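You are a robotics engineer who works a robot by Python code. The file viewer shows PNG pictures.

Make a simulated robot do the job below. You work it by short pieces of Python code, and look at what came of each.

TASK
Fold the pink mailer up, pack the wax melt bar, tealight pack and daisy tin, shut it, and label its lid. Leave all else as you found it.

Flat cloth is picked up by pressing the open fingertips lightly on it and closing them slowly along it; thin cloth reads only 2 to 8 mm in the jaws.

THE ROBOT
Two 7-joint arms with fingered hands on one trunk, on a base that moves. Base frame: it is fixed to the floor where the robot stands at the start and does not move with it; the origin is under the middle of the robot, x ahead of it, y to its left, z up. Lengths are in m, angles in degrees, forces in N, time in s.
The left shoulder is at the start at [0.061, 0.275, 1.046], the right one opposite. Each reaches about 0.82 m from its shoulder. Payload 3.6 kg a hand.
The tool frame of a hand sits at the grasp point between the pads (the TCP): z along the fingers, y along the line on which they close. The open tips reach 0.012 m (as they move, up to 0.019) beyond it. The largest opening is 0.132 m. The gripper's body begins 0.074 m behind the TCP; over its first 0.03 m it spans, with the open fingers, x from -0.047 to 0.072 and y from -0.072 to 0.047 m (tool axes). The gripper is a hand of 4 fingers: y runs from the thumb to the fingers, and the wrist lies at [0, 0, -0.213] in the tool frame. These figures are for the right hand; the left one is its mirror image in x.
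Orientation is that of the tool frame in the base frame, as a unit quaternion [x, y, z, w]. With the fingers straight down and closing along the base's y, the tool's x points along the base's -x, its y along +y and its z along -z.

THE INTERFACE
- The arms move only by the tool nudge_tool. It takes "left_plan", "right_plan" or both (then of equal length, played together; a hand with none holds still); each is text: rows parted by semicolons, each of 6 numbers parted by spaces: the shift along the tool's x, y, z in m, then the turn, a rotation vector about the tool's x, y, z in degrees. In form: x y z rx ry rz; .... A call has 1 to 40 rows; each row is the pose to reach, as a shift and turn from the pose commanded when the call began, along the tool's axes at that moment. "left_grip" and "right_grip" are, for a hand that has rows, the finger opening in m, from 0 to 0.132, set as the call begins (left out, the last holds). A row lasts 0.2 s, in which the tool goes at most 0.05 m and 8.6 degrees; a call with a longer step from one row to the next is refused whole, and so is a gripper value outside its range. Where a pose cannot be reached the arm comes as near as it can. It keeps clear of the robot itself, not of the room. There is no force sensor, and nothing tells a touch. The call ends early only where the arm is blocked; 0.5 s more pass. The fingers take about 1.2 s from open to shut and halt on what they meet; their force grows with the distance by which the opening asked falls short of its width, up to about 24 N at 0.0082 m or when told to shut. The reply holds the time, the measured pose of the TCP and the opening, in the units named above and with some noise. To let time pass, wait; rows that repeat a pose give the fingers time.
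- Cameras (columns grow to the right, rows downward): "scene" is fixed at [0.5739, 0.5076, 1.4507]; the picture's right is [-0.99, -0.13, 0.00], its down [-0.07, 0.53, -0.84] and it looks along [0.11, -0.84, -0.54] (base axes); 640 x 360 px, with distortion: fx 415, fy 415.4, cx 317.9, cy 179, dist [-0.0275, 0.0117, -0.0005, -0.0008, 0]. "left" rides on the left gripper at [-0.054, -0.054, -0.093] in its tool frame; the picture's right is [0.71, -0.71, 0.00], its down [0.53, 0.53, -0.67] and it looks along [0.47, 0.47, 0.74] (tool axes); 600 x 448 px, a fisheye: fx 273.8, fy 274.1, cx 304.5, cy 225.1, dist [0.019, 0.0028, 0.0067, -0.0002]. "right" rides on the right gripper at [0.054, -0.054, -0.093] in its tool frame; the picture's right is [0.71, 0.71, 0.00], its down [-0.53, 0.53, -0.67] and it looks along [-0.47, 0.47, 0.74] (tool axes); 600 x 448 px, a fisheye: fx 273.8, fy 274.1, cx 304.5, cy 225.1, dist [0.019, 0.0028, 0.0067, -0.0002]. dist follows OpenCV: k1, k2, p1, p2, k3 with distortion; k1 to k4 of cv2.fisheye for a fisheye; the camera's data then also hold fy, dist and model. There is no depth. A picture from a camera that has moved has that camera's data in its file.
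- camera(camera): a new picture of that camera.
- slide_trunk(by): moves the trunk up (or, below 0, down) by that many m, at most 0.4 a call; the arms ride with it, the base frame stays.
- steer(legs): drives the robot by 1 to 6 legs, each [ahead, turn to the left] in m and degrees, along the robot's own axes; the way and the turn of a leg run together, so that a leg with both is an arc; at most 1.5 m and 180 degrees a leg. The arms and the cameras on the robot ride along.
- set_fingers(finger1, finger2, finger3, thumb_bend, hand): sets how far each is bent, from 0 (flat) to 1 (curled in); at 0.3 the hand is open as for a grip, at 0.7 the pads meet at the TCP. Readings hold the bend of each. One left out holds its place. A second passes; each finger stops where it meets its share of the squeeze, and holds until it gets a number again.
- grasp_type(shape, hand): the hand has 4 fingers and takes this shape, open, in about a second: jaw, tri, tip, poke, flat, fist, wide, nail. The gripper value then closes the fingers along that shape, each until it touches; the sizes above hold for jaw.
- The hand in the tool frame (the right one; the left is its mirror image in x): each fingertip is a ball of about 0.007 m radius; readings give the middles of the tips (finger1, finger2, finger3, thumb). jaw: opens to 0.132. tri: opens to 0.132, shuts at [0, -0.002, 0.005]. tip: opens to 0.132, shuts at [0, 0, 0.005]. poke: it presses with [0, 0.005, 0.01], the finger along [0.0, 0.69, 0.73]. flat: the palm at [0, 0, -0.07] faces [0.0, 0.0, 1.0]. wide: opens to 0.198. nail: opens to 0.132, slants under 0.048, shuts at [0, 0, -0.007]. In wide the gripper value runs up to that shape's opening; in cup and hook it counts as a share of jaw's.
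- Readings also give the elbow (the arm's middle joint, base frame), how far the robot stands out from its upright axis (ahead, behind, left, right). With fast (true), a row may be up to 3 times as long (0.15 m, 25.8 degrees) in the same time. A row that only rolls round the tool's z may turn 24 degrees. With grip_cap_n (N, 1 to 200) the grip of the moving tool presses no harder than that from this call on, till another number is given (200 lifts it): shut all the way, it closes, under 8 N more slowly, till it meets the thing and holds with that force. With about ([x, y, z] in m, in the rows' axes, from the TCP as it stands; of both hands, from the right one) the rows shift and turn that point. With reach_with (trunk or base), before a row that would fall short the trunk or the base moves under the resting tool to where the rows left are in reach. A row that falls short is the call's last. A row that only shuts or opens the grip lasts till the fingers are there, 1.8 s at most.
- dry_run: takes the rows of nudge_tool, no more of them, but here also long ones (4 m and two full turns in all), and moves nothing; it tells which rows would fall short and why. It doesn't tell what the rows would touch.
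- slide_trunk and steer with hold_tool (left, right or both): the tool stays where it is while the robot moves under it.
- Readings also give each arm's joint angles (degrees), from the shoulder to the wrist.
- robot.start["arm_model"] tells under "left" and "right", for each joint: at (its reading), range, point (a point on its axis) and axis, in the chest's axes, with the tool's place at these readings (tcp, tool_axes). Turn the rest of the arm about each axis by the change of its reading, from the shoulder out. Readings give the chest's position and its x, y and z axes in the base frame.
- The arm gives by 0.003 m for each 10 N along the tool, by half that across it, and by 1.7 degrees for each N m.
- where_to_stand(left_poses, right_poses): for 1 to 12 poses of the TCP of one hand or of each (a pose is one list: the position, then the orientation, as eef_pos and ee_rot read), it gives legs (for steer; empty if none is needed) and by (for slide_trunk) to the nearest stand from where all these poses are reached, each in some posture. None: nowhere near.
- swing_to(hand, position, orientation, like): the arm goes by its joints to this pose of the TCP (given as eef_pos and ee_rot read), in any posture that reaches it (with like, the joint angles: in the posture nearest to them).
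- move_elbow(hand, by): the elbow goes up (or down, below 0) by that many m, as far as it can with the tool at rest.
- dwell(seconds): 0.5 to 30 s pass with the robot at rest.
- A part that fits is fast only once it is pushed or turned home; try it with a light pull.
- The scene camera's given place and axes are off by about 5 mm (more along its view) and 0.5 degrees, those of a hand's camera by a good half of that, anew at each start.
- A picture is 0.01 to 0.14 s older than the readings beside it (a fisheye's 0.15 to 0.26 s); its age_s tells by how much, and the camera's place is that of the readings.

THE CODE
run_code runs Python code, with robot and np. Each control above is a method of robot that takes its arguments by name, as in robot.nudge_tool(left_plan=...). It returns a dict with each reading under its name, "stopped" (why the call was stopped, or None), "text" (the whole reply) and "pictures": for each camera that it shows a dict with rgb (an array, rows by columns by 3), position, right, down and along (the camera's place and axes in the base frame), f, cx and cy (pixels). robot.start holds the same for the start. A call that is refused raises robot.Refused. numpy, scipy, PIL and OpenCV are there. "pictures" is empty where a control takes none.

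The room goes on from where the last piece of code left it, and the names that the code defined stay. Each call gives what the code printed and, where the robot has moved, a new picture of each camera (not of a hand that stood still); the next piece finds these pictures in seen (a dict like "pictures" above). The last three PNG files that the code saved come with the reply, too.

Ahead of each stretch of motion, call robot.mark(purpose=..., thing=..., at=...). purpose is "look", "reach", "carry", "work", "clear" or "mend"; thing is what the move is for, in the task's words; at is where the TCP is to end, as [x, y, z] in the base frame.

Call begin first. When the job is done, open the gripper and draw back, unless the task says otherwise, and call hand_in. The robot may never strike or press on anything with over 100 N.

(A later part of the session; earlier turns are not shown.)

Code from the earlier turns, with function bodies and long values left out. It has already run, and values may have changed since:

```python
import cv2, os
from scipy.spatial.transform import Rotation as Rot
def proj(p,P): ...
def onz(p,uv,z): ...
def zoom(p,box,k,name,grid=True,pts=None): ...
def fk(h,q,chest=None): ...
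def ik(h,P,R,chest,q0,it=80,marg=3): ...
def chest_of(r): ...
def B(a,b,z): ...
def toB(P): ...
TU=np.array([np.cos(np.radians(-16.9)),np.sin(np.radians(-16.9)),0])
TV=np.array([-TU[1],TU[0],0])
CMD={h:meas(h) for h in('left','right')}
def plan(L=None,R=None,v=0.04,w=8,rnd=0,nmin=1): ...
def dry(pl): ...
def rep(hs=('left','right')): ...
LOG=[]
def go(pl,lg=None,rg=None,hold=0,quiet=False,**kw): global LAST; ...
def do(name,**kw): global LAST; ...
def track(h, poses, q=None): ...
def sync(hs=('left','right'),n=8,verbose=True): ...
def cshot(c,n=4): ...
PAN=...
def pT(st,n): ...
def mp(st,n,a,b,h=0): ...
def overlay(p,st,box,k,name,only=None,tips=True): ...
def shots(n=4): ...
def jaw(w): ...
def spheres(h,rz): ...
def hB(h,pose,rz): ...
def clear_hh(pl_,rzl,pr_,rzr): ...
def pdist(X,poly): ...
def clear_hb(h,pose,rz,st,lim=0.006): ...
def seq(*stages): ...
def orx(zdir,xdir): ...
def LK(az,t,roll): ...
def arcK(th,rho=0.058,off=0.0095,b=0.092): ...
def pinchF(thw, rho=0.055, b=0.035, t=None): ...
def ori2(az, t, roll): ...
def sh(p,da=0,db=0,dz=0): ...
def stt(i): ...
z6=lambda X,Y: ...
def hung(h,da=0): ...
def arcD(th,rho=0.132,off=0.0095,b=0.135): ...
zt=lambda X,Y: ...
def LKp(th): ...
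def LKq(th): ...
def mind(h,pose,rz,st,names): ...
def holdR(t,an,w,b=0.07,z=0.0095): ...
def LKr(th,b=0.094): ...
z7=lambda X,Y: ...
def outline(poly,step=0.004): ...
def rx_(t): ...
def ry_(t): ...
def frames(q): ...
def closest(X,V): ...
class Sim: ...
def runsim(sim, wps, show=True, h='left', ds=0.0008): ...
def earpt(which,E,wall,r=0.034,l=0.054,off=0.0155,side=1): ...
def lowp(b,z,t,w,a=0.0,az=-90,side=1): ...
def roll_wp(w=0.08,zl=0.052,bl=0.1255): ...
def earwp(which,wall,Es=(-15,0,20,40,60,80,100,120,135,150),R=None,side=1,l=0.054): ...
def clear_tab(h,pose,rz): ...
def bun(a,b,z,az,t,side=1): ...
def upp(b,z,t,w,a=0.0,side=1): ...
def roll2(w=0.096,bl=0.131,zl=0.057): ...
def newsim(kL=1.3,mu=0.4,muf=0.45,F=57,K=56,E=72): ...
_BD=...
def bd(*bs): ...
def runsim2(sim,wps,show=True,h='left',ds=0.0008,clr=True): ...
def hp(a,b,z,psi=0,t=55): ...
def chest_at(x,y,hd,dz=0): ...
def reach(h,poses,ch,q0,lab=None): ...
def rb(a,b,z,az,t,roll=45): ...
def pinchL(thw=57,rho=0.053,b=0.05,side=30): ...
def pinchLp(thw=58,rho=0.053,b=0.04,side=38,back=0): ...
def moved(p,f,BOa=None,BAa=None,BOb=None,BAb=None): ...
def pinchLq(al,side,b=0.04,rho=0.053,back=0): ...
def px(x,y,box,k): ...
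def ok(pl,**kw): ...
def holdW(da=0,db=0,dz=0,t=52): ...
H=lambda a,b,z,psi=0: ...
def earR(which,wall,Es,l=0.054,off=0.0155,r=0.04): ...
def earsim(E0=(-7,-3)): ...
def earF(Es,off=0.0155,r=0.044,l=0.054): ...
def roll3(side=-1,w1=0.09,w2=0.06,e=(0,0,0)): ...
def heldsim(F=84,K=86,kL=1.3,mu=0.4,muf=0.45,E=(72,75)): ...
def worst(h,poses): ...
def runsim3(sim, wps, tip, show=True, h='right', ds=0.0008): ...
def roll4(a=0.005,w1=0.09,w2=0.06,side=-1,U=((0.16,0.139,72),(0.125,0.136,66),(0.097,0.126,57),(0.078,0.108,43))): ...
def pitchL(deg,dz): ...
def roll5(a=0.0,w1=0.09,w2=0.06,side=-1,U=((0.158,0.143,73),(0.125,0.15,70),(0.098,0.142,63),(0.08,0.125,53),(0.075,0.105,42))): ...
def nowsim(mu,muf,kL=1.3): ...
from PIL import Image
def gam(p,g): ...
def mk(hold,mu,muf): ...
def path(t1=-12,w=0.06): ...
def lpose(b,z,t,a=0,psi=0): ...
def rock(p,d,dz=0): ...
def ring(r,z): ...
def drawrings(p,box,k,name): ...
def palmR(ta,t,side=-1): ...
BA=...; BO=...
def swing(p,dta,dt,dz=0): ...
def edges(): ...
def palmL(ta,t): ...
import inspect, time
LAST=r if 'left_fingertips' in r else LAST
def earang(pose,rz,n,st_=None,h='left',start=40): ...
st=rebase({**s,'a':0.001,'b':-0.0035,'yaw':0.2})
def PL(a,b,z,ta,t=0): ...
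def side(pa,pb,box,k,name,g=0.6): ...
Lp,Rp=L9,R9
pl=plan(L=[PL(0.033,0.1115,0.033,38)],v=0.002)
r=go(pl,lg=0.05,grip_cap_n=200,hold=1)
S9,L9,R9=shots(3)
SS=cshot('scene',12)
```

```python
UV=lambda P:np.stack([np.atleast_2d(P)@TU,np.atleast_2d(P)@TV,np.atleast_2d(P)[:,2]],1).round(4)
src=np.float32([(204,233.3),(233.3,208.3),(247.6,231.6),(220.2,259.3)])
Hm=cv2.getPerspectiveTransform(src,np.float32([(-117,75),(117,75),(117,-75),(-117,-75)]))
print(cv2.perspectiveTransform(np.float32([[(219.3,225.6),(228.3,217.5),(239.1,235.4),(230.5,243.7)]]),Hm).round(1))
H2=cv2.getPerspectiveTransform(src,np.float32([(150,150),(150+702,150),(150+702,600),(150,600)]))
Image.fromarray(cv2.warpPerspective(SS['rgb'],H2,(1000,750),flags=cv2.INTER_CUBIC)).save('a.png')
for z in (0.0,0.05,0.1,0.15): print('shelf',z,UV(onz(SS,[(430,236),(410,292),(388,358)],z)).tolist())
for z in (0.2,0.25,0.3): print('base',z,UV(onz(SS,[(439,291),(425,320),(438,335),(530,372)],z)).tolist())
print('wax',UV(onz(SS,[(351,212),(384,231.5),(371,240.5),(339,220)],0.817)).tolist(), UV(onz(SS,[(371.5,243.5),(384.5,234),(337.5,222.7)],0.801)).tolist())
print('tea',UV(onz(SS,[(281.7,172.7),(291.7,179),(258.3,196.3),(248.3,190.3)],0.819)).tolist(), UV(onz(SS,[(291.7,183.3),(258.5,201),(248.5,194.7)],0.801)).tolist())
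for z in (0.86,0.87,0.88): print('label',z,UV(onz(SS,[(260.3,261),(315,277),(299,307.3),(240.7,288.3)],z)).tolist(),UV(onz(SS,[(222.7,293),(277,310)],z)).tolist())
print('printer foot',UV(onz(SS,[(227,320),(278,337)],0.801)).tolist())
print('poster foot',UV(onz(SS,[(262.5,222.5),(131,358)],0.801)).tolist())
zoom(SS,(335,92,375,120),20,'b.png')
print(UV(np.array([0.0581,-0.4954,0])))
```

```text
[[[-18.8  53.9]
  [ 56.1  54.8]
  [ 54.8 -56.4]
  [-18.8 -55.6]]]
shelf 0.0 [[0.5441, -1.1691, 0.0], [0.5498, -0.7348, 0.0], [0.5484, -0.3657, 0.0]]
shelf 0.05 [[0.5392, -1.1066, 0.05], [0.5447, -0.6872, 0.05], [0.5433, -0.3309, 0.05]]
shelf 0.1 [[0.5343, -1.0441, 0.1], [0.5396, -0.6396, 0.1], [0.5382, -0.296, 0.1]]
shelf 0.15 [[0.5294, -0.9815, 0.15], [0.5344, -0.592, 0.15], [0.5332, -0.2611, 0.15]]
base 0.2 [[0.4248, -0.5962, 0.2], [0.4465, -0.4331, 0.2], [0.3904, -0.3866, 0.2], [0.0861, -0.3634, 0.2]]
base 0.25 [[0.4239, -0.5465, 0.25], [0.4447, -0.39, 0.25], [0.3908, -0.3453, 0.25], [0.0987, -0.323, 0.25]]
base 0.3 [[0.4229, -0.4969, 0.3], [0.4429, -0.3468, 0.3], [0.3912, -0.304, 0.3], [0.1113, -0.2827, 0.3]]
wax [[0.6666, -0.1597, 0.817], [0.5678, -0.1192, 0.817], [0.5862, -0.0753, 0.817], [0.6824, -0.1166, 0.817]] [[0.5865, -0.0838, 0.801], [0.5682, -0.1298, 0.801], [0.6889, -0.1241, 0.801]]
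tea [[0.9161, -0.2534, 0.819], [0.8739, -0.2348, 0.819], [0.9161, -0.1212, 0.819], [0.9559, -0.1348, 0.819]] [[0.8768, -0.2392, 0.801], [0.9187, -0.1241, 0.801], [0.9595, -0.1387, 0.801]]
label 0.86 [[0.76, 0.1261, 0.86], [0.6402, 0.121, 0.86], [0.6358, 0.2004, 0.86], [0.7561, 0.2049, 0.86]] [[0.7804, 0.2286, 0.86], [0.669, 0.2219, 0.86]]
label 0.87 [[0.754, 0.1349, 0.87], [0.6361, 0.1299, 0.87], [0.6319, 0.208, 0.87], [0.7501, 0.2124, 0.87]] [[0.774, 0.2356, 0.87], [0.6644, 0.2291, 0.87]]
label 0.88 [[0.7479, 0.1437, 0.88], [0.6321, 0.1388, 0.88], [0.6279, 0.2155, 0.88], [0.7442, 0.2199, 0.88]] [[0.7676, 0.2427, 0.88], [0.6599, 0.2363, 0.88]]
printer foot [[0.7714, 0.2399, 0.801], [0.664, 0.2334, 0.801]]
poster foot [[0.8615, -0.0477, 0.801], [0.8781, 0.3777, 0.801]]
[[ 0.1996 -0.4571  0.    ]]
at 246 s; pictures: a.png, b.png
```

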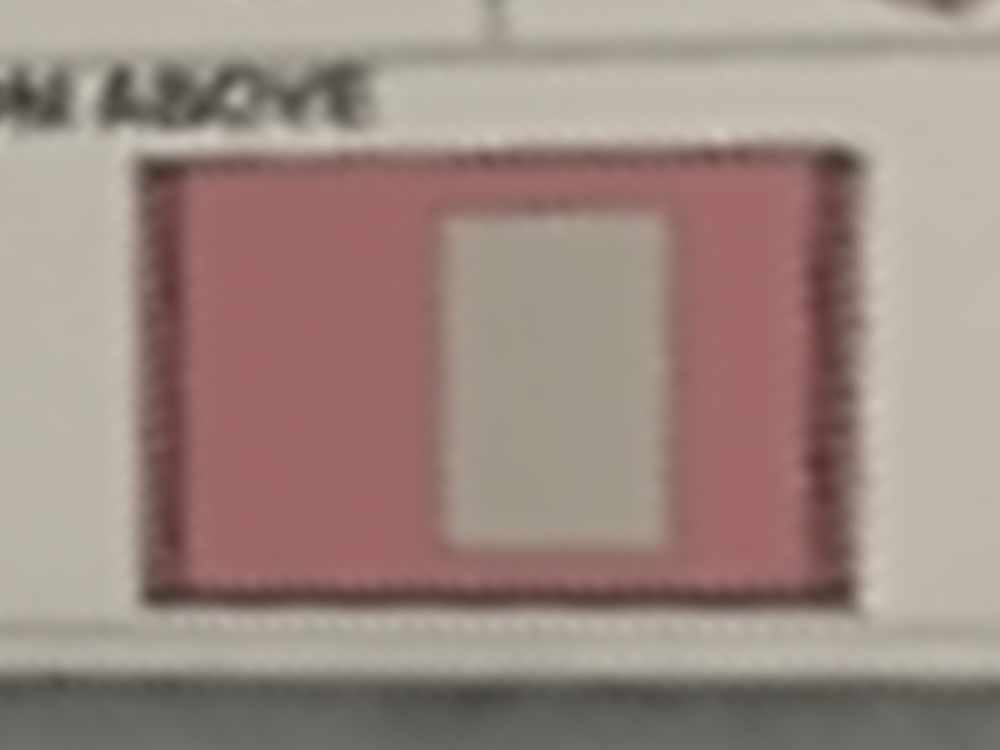

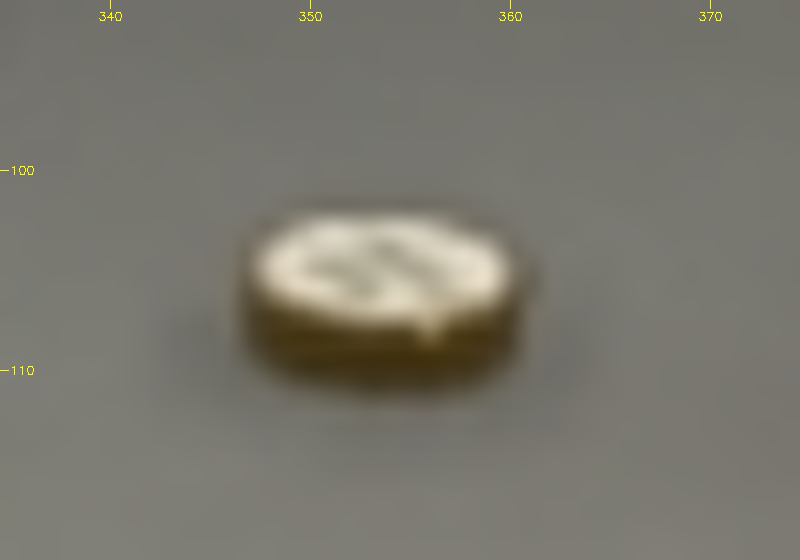

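```python
def UVW(u,v,z): return u*TU+v*TV+np.array([0,0,z])
def oriT(az,t,roll):
    d=np.degrees(np.arctan2(TU[1],TU[0])-BA); return ori2(az+d,t,roll+d)
def P7(p): return [float(x) for x in np.r_[p[0],Rot.from_matrix(p[1]).as_quat()]]
tin=onz(SS,[(353.6,104.9)],0.819)[0]; print('tin',tin,UV(tin),UV(onz(SS,[(346.7,105),(360.8,105)],0.819)),UV(onz(SS,[(353.6,111.5)],0.801)))
for t in (0,5,10,15):
    pL=[P7((UVW(0.9155,-0.186,z),oriT(0,t,-19.5+45))) for z in(0.814,0.85)]
    pR=[P7((UVW(*UV(tin)[0,:2],z),oriT(-8,t,-45))) for z in(0.814,0.85)]
    print(t,'L',robot.where_to_stand(left_poses=pL)['text'].replace('\n',' | '))
    print(t,'R',robot.where_to_stand(right_poses=pR)['text'].replace('\n',' | '))
ch=chest_of(LAST)
for h in('left','right'):
    q=np.array(LAST[h+'_joint angles']); p,Rc,pts,axs=fk(h,q,ch); print(h,UV(np.array(pts)).tolist(),np.linalg.norm(pts[3]-pts[1]),np.linalg.norm(p-0.213*Rc[:,2]-pts[3]))
    print([j['range'] for j in robot.start['arm_model'][h]['joints']] if 'joints' in robot.start['arm_model'][h] else robot.start['arm_model'][h])
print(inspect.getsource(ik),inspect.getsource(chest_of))
```

```text
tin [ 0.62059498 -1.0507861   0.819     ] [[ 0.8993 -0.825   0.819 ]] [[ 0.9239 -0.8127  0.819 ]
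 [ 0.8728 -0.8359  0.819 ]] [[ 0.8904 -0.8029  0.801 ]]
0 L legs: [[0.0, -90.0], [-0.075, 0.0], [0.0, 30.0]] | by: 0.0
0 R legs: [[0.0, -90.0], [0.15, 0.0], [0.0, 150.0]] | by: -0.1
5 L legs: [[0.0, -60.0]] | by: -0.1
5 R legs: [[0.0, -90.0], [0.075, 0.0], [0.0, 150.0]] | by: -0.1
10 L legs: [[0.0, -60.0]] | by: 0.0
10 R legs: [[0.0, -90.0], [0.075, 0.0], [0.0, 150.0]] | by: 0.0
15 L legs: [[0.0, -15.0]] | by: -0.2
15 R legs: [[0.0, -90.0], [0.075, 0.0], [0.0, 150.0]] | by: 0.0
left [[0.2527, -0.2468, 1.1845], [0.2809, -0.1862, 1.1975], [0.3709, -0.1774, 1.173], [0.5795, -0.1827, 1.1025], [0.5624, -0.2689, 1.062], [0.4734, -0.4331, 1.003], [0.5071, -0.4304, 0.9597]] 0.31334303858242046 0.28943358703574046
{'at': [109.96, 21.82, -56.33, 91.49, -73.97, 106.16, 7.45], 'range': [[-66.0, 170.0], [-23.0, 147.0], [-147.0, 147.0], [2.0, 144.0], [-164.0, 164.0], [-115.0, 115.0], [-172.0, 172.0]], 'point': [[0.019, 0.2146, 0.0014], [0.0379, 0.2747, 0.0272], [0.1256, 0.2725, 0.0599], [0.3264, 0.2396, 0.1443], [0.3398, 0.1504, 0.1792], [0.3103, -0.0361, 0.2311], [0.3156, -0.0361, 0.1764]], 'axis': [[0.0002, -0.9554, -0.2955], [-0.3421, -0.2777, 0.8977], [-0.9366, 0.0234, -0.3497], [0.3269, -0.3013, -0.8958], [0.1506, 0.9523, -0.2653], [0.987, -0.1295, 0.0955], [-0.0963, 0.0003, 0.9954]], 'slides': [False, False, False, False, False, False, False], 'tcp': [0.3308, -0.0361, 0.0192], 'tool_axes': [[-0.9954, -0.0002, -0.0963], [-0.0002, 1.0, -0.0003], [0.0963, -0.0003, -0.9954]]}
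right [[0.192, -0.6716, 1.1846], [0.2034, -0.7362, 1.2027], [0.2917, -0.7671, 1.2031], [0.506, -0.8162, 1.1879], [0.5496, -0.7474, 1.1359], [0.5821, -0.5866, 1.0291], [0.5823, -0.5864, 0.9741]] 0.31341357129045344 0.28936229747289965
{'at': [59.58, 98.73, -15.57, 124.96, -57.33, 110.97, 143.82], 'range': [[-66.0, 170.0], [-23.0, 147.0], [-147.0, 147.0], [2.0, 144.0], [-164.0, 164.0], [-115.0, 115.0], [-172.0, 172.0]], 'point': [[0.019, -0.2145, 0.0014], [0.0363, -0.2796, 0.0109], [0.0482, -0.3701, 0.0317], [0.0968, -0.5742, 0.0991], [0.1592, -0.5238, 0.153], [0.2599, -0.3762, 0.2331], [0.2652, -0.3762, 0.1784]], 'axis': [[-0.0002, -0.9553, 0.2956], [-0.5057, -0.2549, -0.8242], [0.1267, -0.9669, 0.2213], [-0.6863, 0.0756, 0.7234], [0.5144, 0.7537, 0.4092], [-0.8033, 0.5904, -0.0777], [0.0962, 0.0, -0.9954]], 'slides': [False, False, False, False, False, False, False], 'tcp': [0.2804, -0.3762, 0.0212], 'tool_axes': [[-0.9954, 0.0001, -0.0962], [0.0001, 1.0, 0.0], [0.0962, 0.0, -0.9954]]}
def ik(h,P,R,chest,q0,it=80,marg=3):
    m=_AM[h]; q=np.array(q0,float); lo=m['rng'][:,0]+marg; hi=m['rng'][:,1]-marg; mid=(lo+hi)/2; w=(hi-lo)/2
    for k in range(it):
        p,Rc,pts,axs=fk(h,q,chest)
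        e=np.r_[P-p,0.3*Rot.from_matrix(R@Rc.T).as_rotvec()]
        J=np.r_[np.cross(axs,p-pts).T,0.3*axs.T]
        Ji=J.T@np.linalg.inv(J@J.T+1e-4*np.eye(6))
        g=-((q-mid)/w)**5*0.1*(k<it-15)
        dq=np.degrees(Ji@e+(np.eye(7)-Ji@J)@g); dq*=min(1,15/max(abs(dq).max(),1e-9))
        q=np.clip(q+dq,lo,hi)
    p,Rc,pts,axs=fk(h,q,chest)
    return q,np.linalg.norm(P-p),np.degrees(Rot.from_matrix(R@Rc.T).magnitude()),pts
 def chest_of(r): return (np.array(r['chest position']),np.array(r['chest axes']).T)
at 246 s; pictures: scene
```

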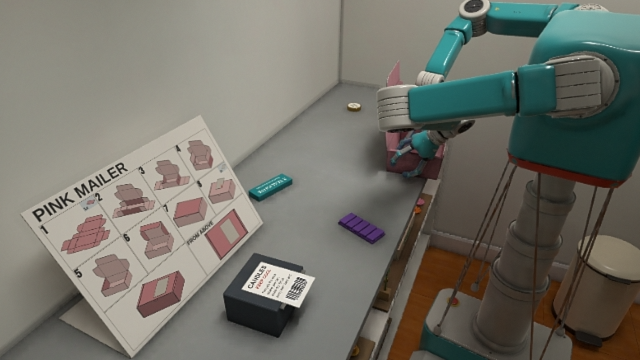

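```python
def RP(ah,le,z,stand=(0.0581,-0.4954,-25.1)):
    c,s_=np.cos(np.radians(stand[2])),np.sin(np.radians(stand[2])); return np.array([stand[0]+c*ah-s_*le,stand[1]+s_*ah+c*le,z])
pics={k:v for k,v in list(globals().items()) if isinstance(v,dict) and 'rgb' in v and 'along' in v}
for i,r_ in enumerate(LOG):
    for c,p in r_.get('pictures',{}).items(): pics['LOG%d%s'%(i,c)]=p
good=[]
for k,p in pics.items():
    if p['rgb'].shape[0]!=448: continue
    sc=[]
    for P in (RP(0.25,0.27,0.1),RP(0.25,-0.27,0.1)):
        d=P-p['position']; ang=np.degrees(np.arccos(d@p['along']/np.linalg.norm(d))); uv=proj(p,P)[0]
        sc.append((round(ang),uv.round().tolist()))
    if min(sc[0][0],sc[1][0])<55 and UV(p['position'])[0,0]<0.55: good.append((k,sc,UV(p['position'])[0].round(2).tolist()))
for g in good: print(g)
print(len(pics))
Image.fromarray(gam(SS,0.5)['rgb'][270:360,380:600]).resize((1100,450),Image.BICUBIC).save('a.png')
```

```text
('R0', [(33, [288.0, 66.0]), (62, [228.0, -72.0])], [0.36, -0.34, 1.11])
('L0', [(53, [365.0, -28.0]), (67, [505.0, -44.0])], [0.42, 0.03, 1.1])
('R1', [(28, [412.0, 144.0]), (36, [334.0, 52.0])], [0.39, -0.92, 1.21])
('R2', [(5, [290.0, 208.0]), (33, [420.0, 113.0])], [0.54, -0.7, 0.95])
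('R3', [(6, [311.0, 255.0]), (33, [450.0, 165.0])], [0.52, -0.72, 0.92])
('L8', [(47, [521.0, 301.0]), (35, [454.0, 143.0])], [0.52, -0.3, 0.96])
('R8', [(46, [431.0, 39.0]), (50, [242.0, -11.0])], [0.5, -0.59, 0.91])
('R9', [(46, [431.0, 39.0]), (50, [242.0, -12.0])], [0.5, -0.59, 0.91])
('R11', [(18, [355.0, 153.0]), (51, [436.0, 16.0])], [0.53, -0.67, 1.0])
('R13', [(27, [425.0, 178.0]), (60, [536.0, 40.0])], [0.49, -0.68, 0.92])
('R15', [(22, [392.0, 167.0]), (55, [496.0, 33.0])], [0.53, -0.68, 0.95])
('Rp', [(46, [430.0, 39.0]), (50, [241.0, -12.0])], [0.5, -0.59, 0.91])
66
at 246 s; pictures: a.png
```

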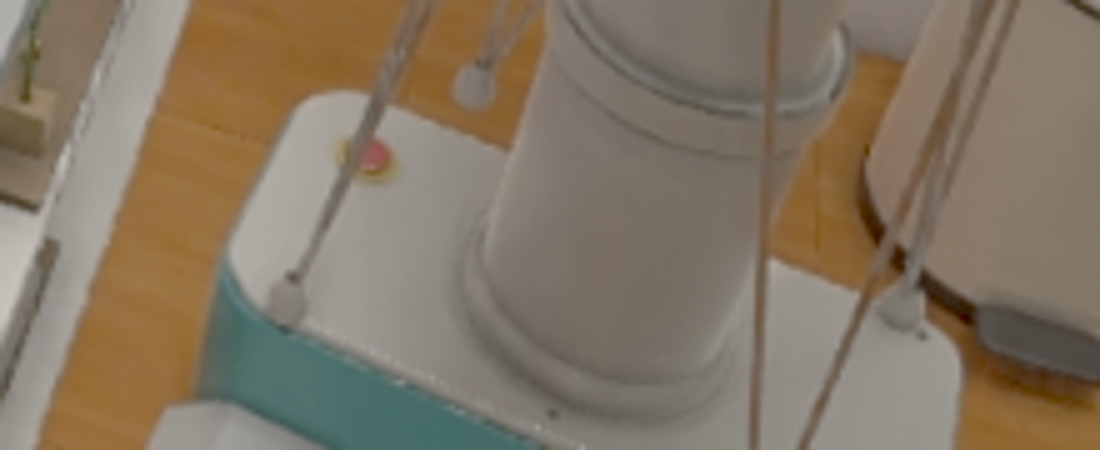

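```python
def drawbase(p,name,k=2):
    im=np.ascontiguousarray(cv2.resize(gam(p,0.7)['rgb'],None,fx=k,fy=k,interpolation=cv2.INTER_CUBIC))
    for z,col,hw in((0.225,(255,0,0),0.13),(0.12,(0,255,0),0.25)):
        V=[RP(0.25,hw,z),RP(0.25,-hw,z),RP(-0.25,-hw,z),RP(-0.25,hw,z)]
        for u,w in zip(V,V[1:]+V[:1]):
            for uv in proj(p,np.linspace(u,w,51)): cv2.circle(im,(int((uv[0]+.5)*k),int((uv[1]+.5)*k)),1,col,-1)
    Image.fromarray(im).save(name)
drawbase(pics['R1'],'a.png'); drawbase(pics['R11'],'b.png'); drawbase(SS,'c.png')
```

```text
at 246 s; pictures: a.png, b.png, c.png
```

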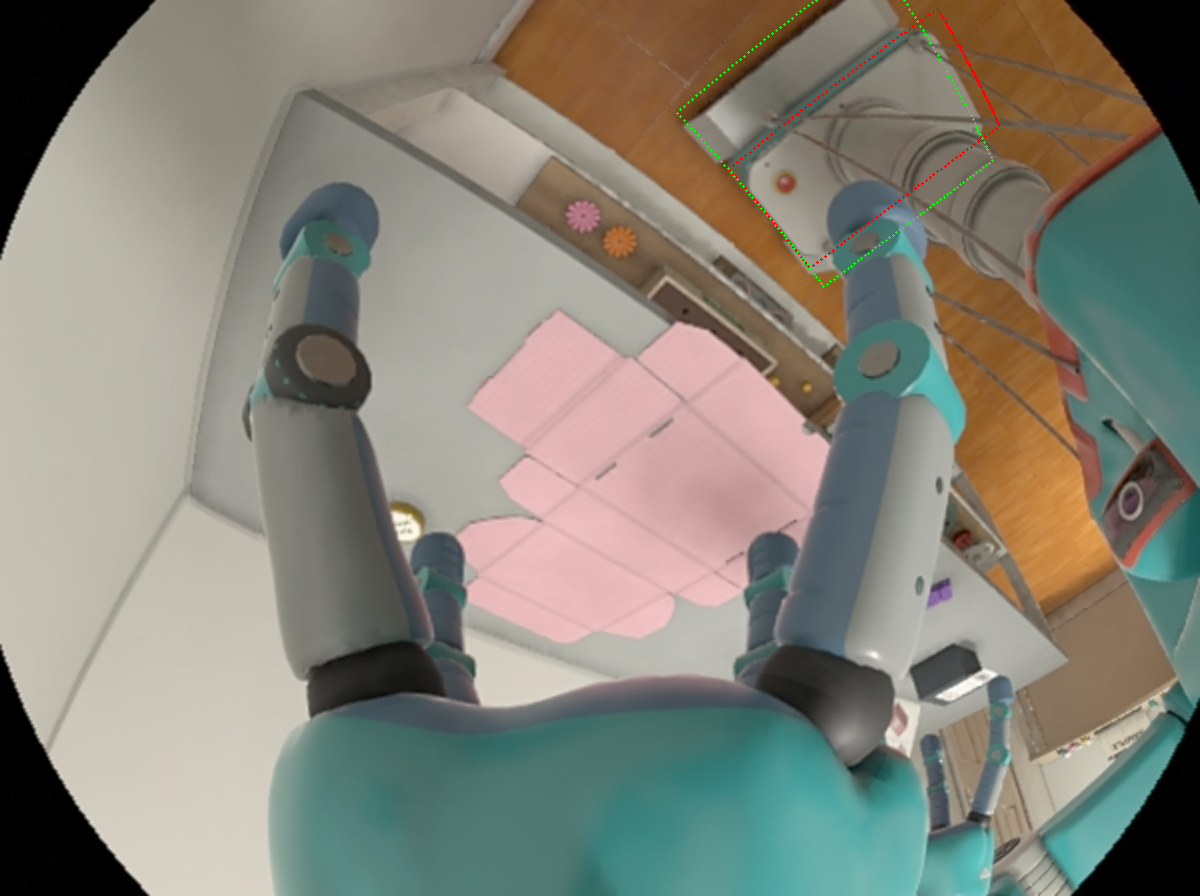

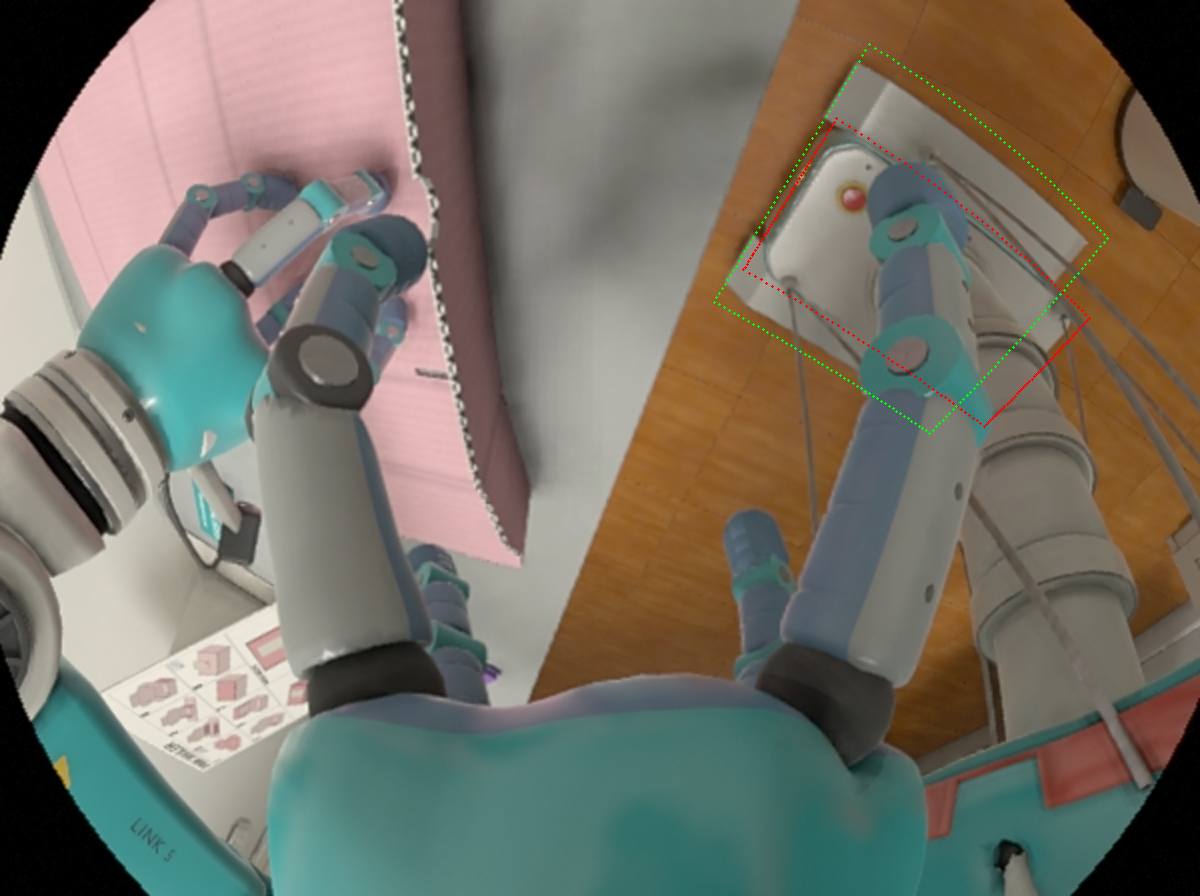

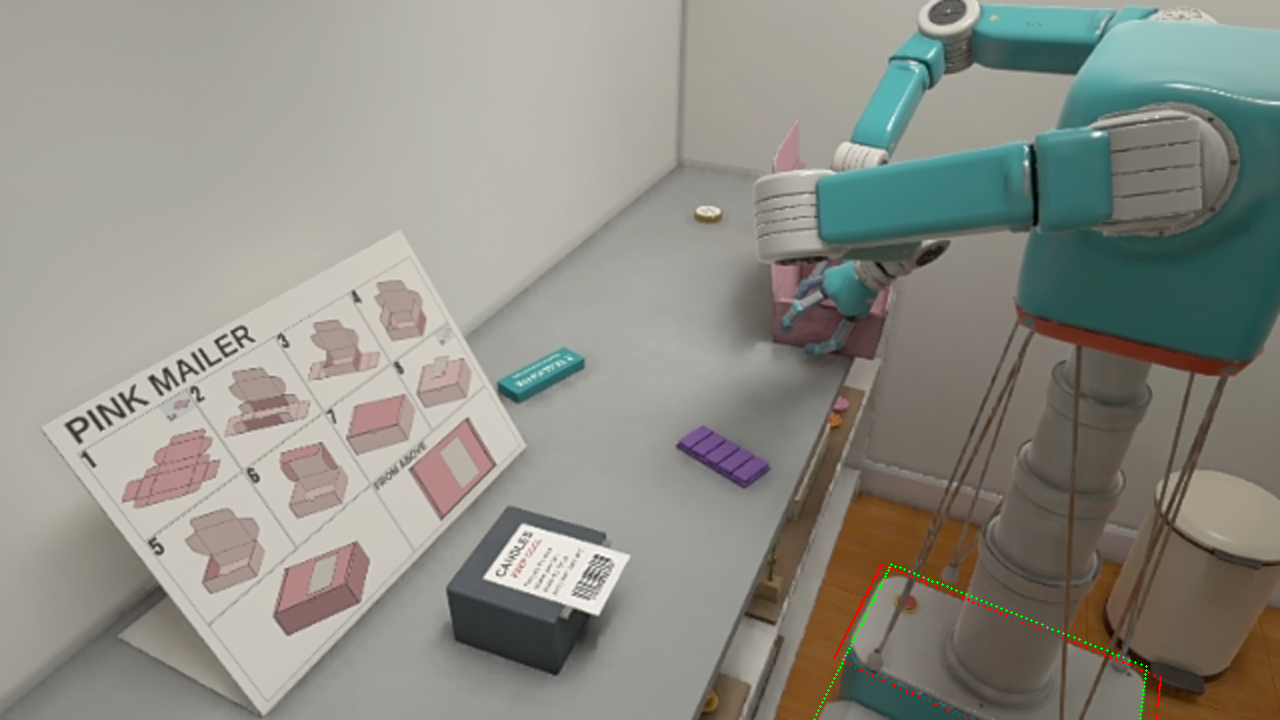

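```python
print(UV(BO),np.degrees(BA))
BO2=UVW(0.722,-0.518,0.801); BA2=BA-np.radians(2.0)
Lg=PL(0.033,0.1125,0.034,38)
Rup=(B(-0.002,-0.050,0.021),CMD['right'][1])
pl=seq(dict(L=[Lg],R=[Rup],nmin=3),dict(L=[moved(Lg,1)],R=[moved(Rup,1)],v=0.018))
print(len(pl['left']),ok(pl))
o=track('left',pl['left']); o=track('right',pl['right'])
```

```text
[[ 0.5812 -0.5384  0.801 ]] -12.033276894516403
['right hand would fall short: row 10, 11, 12 (row 10: joint 7 at its end (1 is at the shoulder); short by 0.005 m and 0.0 degrees; another posture of the arm reaches the last pose; with reach_with the robot looks for a place from which the rows are in reach)']
12 False
left end q [  87.   30. -110.   95. -138.   63.  -17.] max err 0.0 0.0 elbow v min -0.212 end -0.184
right end q [  80.   12.  -89.   49.  -89.   71. -171.] max err 0.0001 12.0 elbow v min -0.823 end -0.739
at 246 s; pictures: scene
```

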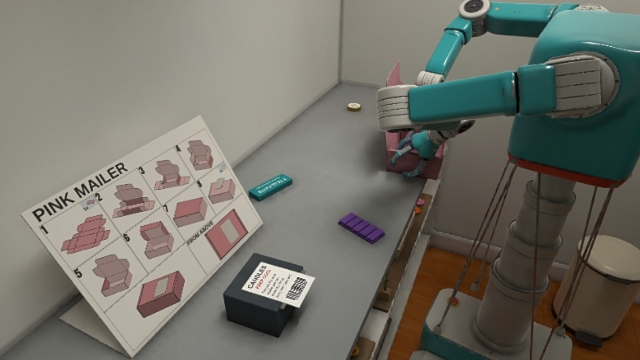

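```python
for roll in (10,85):
    Rend=moved((B(0.0,-0.050,0.021),ori2(0,0,roll)),1)
    pl=seq(dict(L=[Lg],R=[Rup],nmin=3),dict(L=[moved(Lg,1)],R=[Rend],v=0.018))
    print(roll,len(pl['left']),ok(pl),[clear_hh(a,jaw(0.02),b,jaw(0.07))[0] for a,b in zip(pl['left'],pl['right'])])
    o=track('right',pl['right'])
```

```text
10 12 True [0.019, 0.0188, 0.0189, 0.0192, 0.0197, 0.0202, 0.0197, 0.0194, 0.0192, 0.0193, 0.0195, 0.0157]
right end q [  82.   11.  -92.   48.  -86.   69. -149.] max err 0.0 0.0 elbow v min -0.823 end -0.734
['right hand would fall short: row 6, 7, 8, 9, 10, 11, 12 (row 6: joint 7 at its end (1 is at the shoulder); short by 0.003 m and 1.0 degrees; another posture of the arm reaches the last pose; with reach_with the robot looks for a place from which the rows are i']
85 12 False [0.019, 0.0188, 0.0189, 0.0189, 0.0191, 0.0195, 0.0202, 0.02, 0.0196, 0.0193, 0.0194, 0.0196]
right end q [  80.   11.  -88.   48.  -89.   71. -171.] max err 0.0006 52.7 elbow v min -0.823 end -0.737
at 246 s; pictures: scene
```

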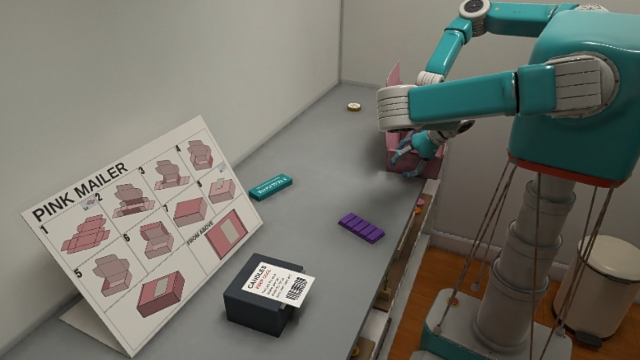

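```python
Re0=(B(0.0,-0.049,0.021),ori2(0,0,15))
for w_ in(0.07,0.05): print(w_,clear_hb('right',Re0,jaw(w_),st,0.012))
Rend=moved(Re0,1)
pl1=plan(L=[Lg],R=[Rup],nmin=3)
pl=seq(dict(L=[Lg],R=[Rup],nmin=3),dict(L=[moved(Lg,1)],R=[Rend],v=0.016))
print(ok(pl),[clear_hh(a,jaw(0.02),b,jaw(0.05))[0] for a,b in zip(pl['left'],pl['right'])])
```

```text
0.07 ['base-f1d 7', 'base-f2d 7', 'base-f3d 7', 'base-thd 7', 'KR-f3p -0', 'OR-f3p 3', 'SR-f3p 1', 'IR-f3p -5', 'table-f1d 9']
0.05 ['base-f1d 7', 'base-f2d 7', 'base-f3d 7', 'base-thd 7', 'KR-f3p 5', 'OR-f3p 8', 'SR-f3p 6', 'IR-f3p -0', 'table-f1d 9']
True [0.019, 0.0188, 0.0189, 0.019, 0.0193, 0.0197, 0.0198, 0.0193, 0.019, 0.0187, 0.0186, 0.0185, 0.0186]
at 246 s; pictures: scene
```

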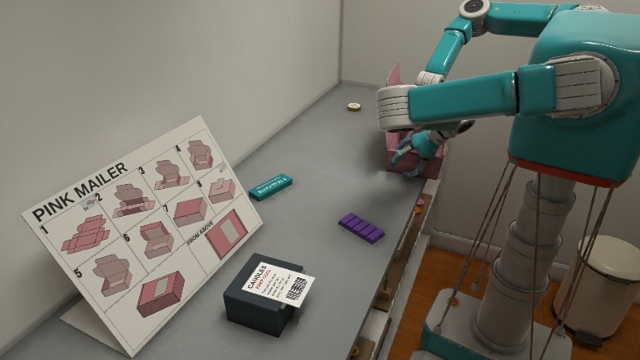

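```python
Re0=(B(0.0,-0.044,0.021),ori2(0,0,20))
print(clear_hb('right',Re0,jaw(0.045),st,0.009))
Rend=moved(Re0,1)
assert ok(seq(dict(L=[Lg],R=[Rup],nmin=3),dict(L=[moved(Lg,1)],R=[Rend],v=0.016)))
robot.mark(purpose='carry',thing='pink mailer: slide it fully onto the table',at=[float(x) for x in moved(Lg,1)[0]])
r=go(plan(L=[Lg],R=[Rup],nmin=3),lg=0.0,grip_cap_n=14)
pl=plan(L=[moved(Lg,1)],R=[Rend],v=0.016)
print([clear_hh(a,jaw(0.02),b,jaw(0.045))[0] for a,b in zip(pl['left'],pl['right'])])
assert ok(pl)
r=go(pl,rg=0.045)
BO_old,BA_old=BO.copy(),BA
BO,BA=BO2.copy(),BA2
rep(('left','right'))
S9,L9,R9=shots(2)
overlay(L9,st,(0,0,600,448),2,'a.png')
overlay(S9,st,(310,40,450,200),6,'b.png')
overlay(R9,st,(0,0,600,448),2,'c.png')
```

```text
['base-f1d 7', 'base-f2d 7', 'base-f3d 7', 'base-thd 7', 'IR-f3p 7']
t 247.9 stopped None
left B [0.033  0.1134 0.0342] err mm [0.  0.9 0.2] deg 0.3 w 0.0172 jaw bend [0.63, 0.66, 0.66, 0.63] q [  72.   26.  -98.  116. -148.   95.   -8.] elbow v -0.182 z 1.103
   tips tool [[-0.0168, -0.0002, 0.0055], [0.0002, 0.014, 0.0052], [0.0131, -0.0003, 0.0058], [0.0003, -0.018, 0.0065]]
   tips B [[0.0457, 0.1014, 0.0371], [0.0439, 0.1234, 0.036], [0.0291, 0.1224, 0.0238], [0.0268, 0.1008, 0.0212]]
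right B [-0.001  -0.0492  0.0211] err mm [1.  0.8 0.1] deg 0.1 w 0.0695 jaw bend [0.49, 0.49, 0.49, 0.49] q [  89.   29. -106.   98.  -94.   57. -151.] elbow v -0.819 z 1.196
   tips tool [[0.0423, 0.0007, 0.0051], [-0.0005, 0.0409, 0.0055], [-0.0421, -0.0005, 0.0056], [0.0004, -0.0409, 0.0052]]
   tips B [[-0.0303, -0.0187, 0.016], [0.0283, -0.0207, 0.0157], [0.0283, -0.0794, 0.0155], [-0.0303, -0.0777, 0.0158]]
[0.0185, 0.0183, 0.0181, 0.018, 0.0173, 0.0164, 0.0156, 0.0149, 0.0143, 0.0138]
t 250.5 stopped None
left B [0.1775 0.1211 0.0331] err mm [-1.5  1.4 -0.9] deg 0.3 w 0.017 jaw bend [0.66, 0.69, 0.69, 0.64] q [  76.   33.  -96.   96. -144.   72.  -27.] elbow v -0.153 z 1.135
   tips tool [[-0.014, 0.0005, 0.005], [-0.0006, 0.0104, 0.004], [0.0098, 0.0001, 0.0042], [0.0002, -0.0144, 0.0042]]
   tips B [[0.1883, 0.1112, 0.0355], [0.1863, 0.1277, 0.0347], [0.1749, 0.1281, 0.0256], [0.1716, 0.1112, 0.0235]]
right B [ 0.1399 -0.0344  0.0219] err mm [-0.6  1.2  0.9] deg 0.3 w 0.0452 jaw bend [0.57, 0.57, 0.57, 0.56] q [  85.   11.  -98.   49.  -80.   66. -158.] elbow v -0.730 z 1.145
   tips tool [[0.0285, 0.0002, 0.0051], [-0.0003, 0.0294, 0.005], [-0.0288, -0.0006, 0.0049], [-0.0006, -0.0294, 0.0057]]
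   tips B [[0.1312, -0.0072, 0.0169], [0.1679, -0.0255, 0.0169], [0.1482, -0.0619, 0.0169], [0.1121, -0.044, 0.0161]]
t 250.5 stopped None
left B [0.0315 0.1139 0.0331] err mm [-1.5  1.4 -0.9] deg 0.3 w 0.017 jaw bend [0.66, 0.69, 0.69, 0.64] q [  76.   33.  -96.   96. -144.   72.  -27.] elbow v -0.153 z 1.135
   tips tool [[-0.014, 0.0005, 0.005], [-0.0006, 0.0104, 0.004], [0.0098, 0.0001, 0.0042], [0.0002, -0.0144, 0.0042]]
   tips B [[0.0427, 0.1043, 0.0355], [0.0401, 0.1208, 0.0347], [0.0286, 0.1208, 0.0256], [0.0259, 0.1038, 0.0235]]
right B [-0.0007 -0.0428  0.0219] err mm [-0.7  1.2  0.9] deg 0.3 w 0.0452 jaw bend [0.57, 0.57, 0.57, 0.56] q [  85.   11.  -98.   49.  -80.   66. -158.] elbow v -0.730 z 1.145
   tips tool [[0.0285, 0.0002, 0.0051], [-0.0003, 0.0294, 0.005], [-0.0288, -0.0006, 0.0049], [-0.0006, -0.0294, 0.0057]]
   tips B [[-0.0102, -0.016, 0.0169], [0.0271, -0.033, 0.0169], [0.0086, -0.0701, 0.0169], [-0.0281, -0.0534, 0.0161]]
at 251 s; pictures: scene, right, left, a.png, b.png, c.png
```

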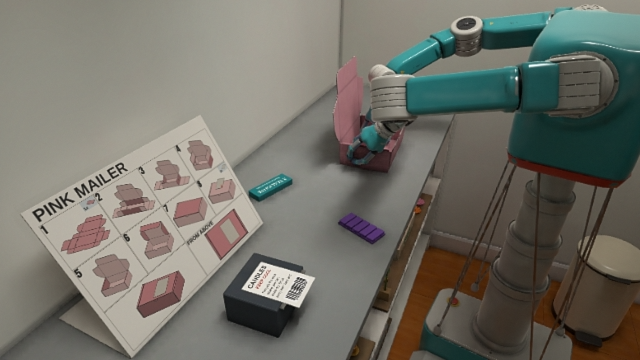

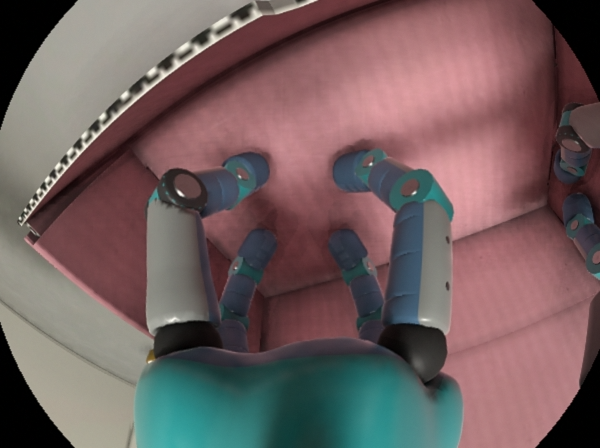

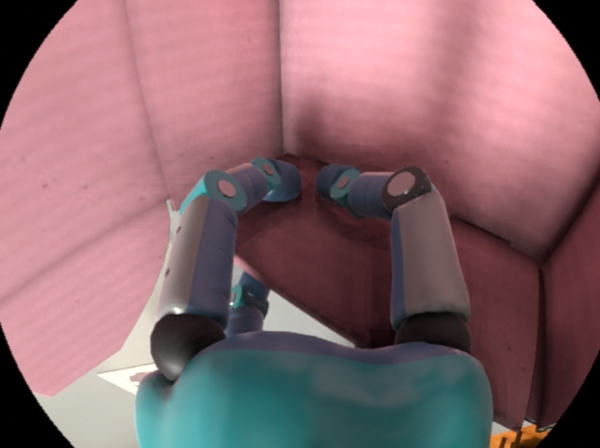

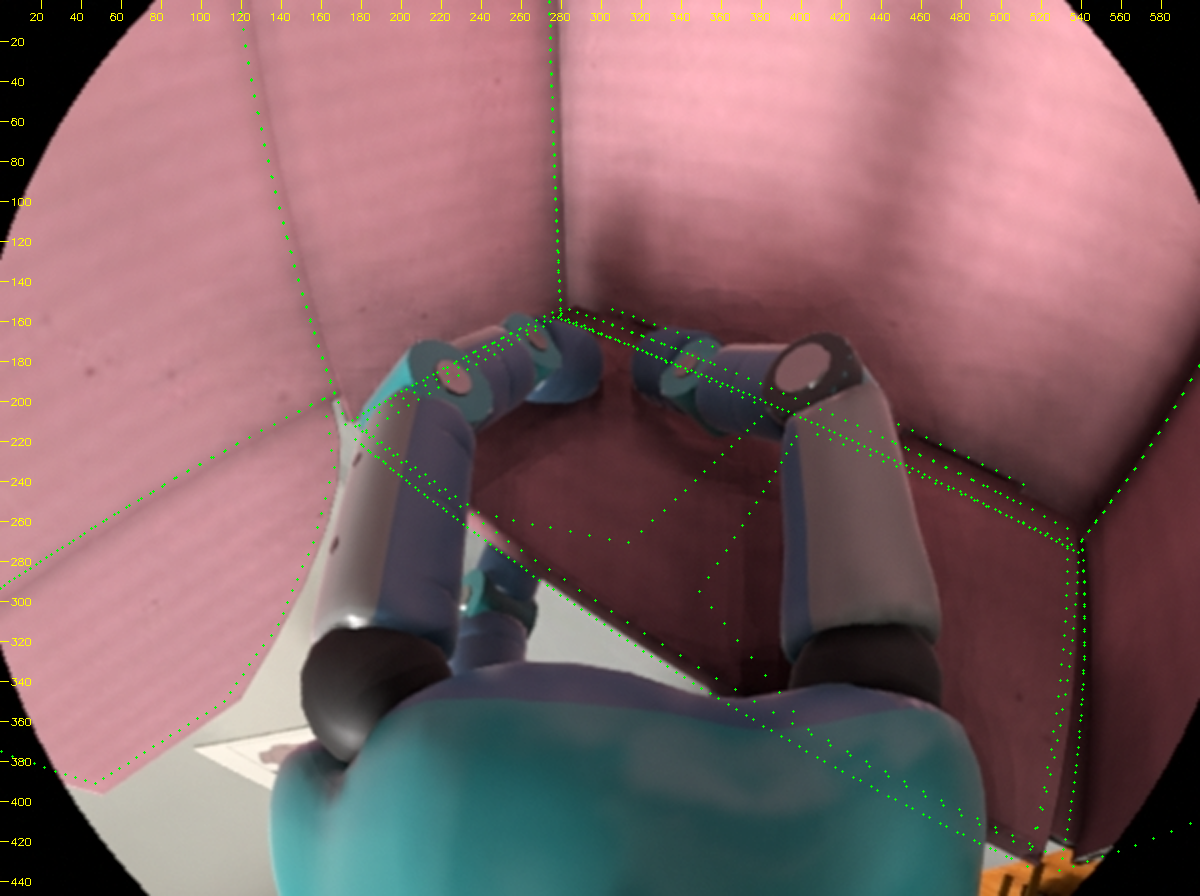

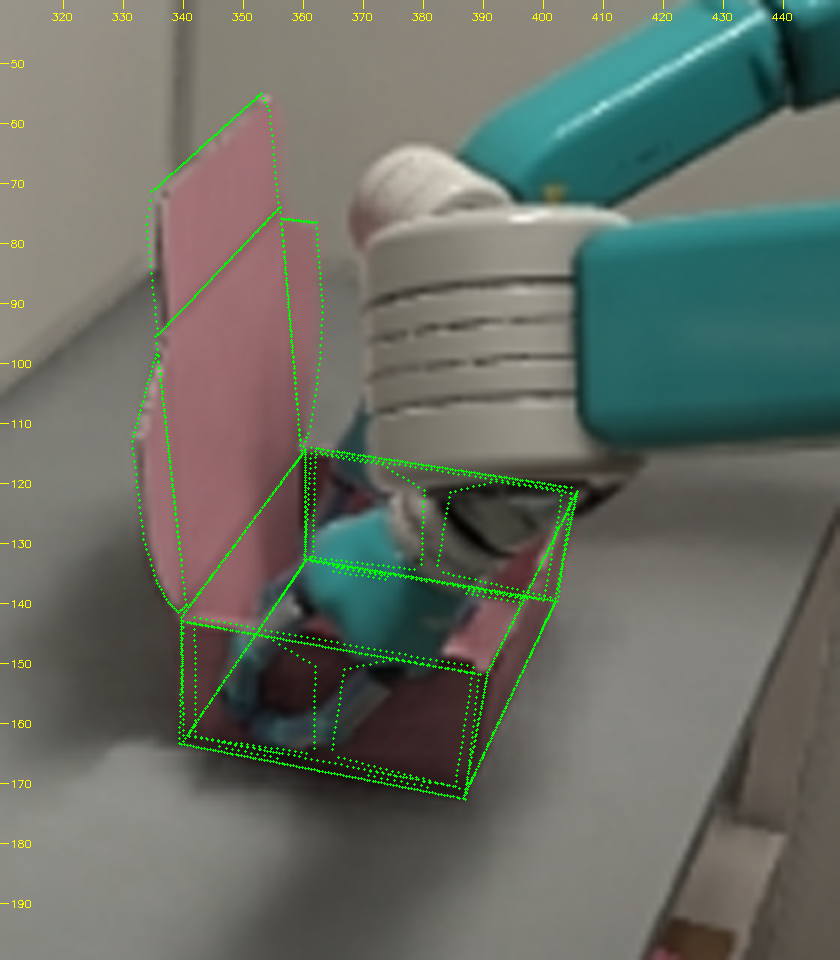

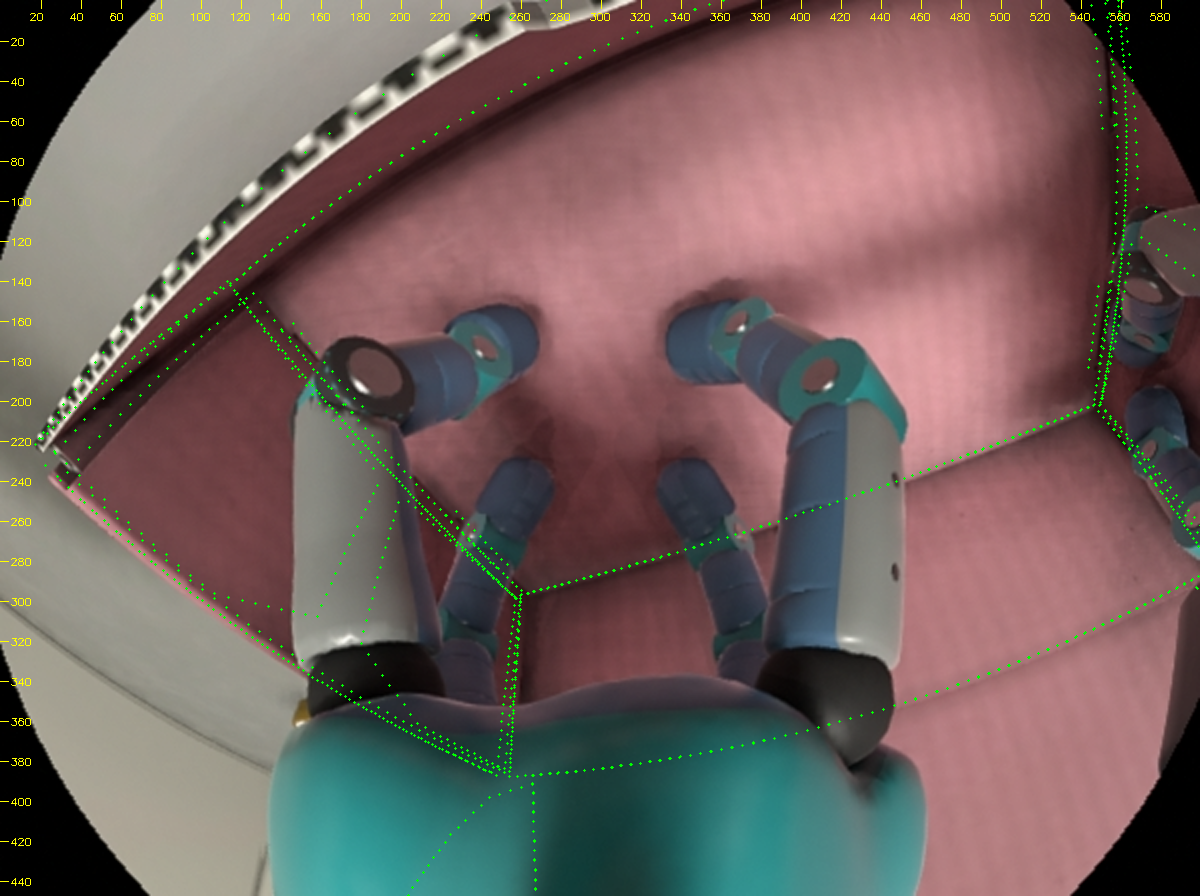

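```python
st.update(K=87.3,lid=-4.5,DL=7,DR=3)
def dpt(st_,side,r,d,phi,off=0.0):
    # box-frame point on the dust flap's outer face: r along the lid, d from the crease, flap at phi
    n='DL' if side==1 else 'DR'; return mp({**st_,n:phi},n,0.1453+r,side*(0.104+d),-off)
def dang(h,pose,rz,n,st_,hi=150):
    A,ra,na=hB(h,pose,rz)
    for ang in np.arange(hi,-30,-1.):
        R,t=pT({**st_,n:ang},n); d=pdist((A-t)@R,PAN[n][3])-ra-0.00075
        if d.min()<0: return int(ang+1),str(na[d.argmin()])
for ph in (7,30,50,70,92): print(ph,dpt(st,1,0.07,0.045,ph,0.013).round(3))
x=[PL(0.022,0.1125,0.060,38), (B(0.012,0.125,0.105),Rot.from_matrix(palmL(30,15)).as_matrix()),
   bun(0.030,0.185,0.135,-65,50), bun(0.085,0.205,0.140,-80,62), bun(0.118,0.185,0.140,-84,64), bun(0.118,0.155,0.140,-84,64)]
arc=[bun(*dpt(st,1,0.068,0.045,ph,o),az,64) for ph,o,az in((25,0.016,-84),(45,0.013,-82),(65,0.010,-80),(80,0.009,-78),(93,0.008,-76))]
pl=plan(L=x+arc,v=0.03,w=8,rnd=1)
Rh2=(B(0,-0.044,0.008),CMD['right'][1])
for i,p in enumerate(pl['left']):
    rz=jaw(0.04) if i<5 else jaw(0)
    print(i,toB(p[0]).round(3),[c for c in clear_hb('left',p,rz,st) if not(c[:2]=='DL' and i>14)],dang('left',p,rz,'DL',st) if i>12 else '',clear_hh(p,rz,Rh2,jaw(0.045))[0])
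print(ok(pl)); o=track('left',pl['left'])
```

```text
7 [0.094 0.15  0.142]
30 [0.075 0.149 0.144]
50 [0.06  0.143 0.146]
70 [0.049 0.132 0.147]
92 [0.041 0.115 0.148]
0 [0.023 0.114 0.06 ] ['IL-f1d 6', 'IL-thd 6']  0.0238
1 [0.017 0.119 0.082] ['SL-thd 4', 'IL-thd 2']  0.0385
2 [0.014 0.126 0.1  ] []  0.0494
3 [0.015 0.135 0.11 ] []  0.0639
4 [0.017 0.146 0.116] []  0.0837
5 [0.02  0.156 0.121] []  0.1066
6 [0.023 0.167 0.127] []  0.1313
7 [0.026 0.178 0.133] []  0.157
8 [0.034 0.188 0.137] []  0.1695
9 [0.052 0.197 0.14 ] []  0.1824
10 [0.076 0.202 0.141] []  0.1941
11 [0.098 0.196 0.142] []  0.1964
12 [0.111 0.179 0.142] []  0.1862
13 [0.103 0.163 0.143] ['DL-f3d 5', 'DL-thm -5'] (13, 'thm') 0.1684
14 [0.079 0.152 0.144] ['DL-f1d -6', 'DL-f2d -5', 'DL-f3d -2', 'DL-thd -1'] (37, 'thm') 0.1503
15 [0.056 0.137 0.146] [] (67, 'thd') 0.1292
16 [0.04  0.114 0.148] [] (100, 'thd') 0.1028
True
left end q [ 51.  56. -60.  95. -66.  24. -93.] max err 0.0 0.0 elbow v min -0.148 end -0.002
at 251 s; pictures: scene
```

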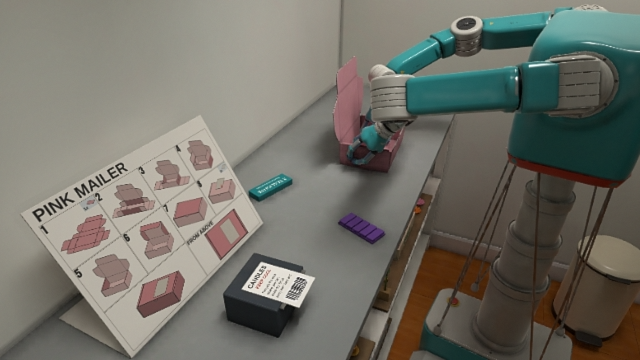

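```python
robot.mark(purpose='reach',thing='pink mailer: left dust flap',at=[float(v) for v in x[-1][0]])
pl=plan(L=[PL(0.030,0.1125,0.042,38),x[0],PL(0.016,0.114,0.088,36,2),(B(0.012,0.125,0.108),palmL(30,15))],R=[Rh2,Rh2,Rh2],v=0.025,rnd=1)
for i,p in enumerate(pl['left']): print(i,toB(p[0]).round(3),clear_hb('left',p,jaw(0.045),st),toB(pl['right'][i][0]).round(3))
assert ok(pl)
r=go(pl,lg=0.045,grip_cap_n=200,quiet=True)
pl=plan(L=x[2:5],v=0.03,w=8,rnd=1)
assert ok(pl)
r=go(pl,lg=0.0); rep(('right',))
S9,L9,R9=shots(2)
overlay(L9,st,(0,0,600,448),2,'a.png')
overlay(S9,st,(310,40,450,200),6,'b.png')
```

```text
0 [0.026 0.113 0.053] [] [ 0.    -0.044  0.018]
1 [0.02  0.113 0.072] [] [ 0.    -0.044  0.016]
2 [0.016 0.116 0.088] [] [ 0.    -0.044  0.013]
3 [0.014 0.12  0.099] [] [ 0.    -0.044  0.011]
4 [0.012 0.125 0.108] [] [ 0.    -0.044  0.008]
t 255.4 stopped None
left B [0.1184 0.1916 0.1423] err mm [0.9 2.1 0.1] deg 0.2 w 0.0 jaw bend [0.7, 0.7, 0.71, 0.7] q [  53.   50.  -52.   61.  -44.   56. -126.] elbow v -0.034 z 1.085
   tips tool [[-0.0048, -0.0003, 0.006], [-0.0003, 0.0059, 0.0053], [0.0049, 0.0, 0.0037], [-0.0005, -0.0065, 0.0057]]
   tips B [[0.1224, 0.185, 0.1429], [0.1231, 0.189, 0.1364], [0.1152, 0.1894, 0.1376], [0.115, 0.1839, 0.1443]]
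t 255.4 stopped None
right B [ 0.0014 -0.0431  0.0156] err mm [1.4 0.9 7.6] deg 0.2 w 0.0439 jaw bend [0.57, 0.56, 0.57, 0.57] q [  84.   10.  -98.   47.  -80.   66. -159.] elbow v -0.725 z 1.139
   tips tool [[0.0291, 0.0004, 0.0054], [-0.0003, 0.0294, 0.005], [-0.0288, -0.0006, 0.0049], [-0.0002, -0.0282, 0.0055]]
   tips B [[-0.0082, -0.0157, 0.0102], [0.0291, -0.0333, 0.0107], [0.0107, -0.0704, 0.0107], [-0.025, -0.053, 0.01]]
at 255 s; pictures: scene, right, left, a.png, b.png
```

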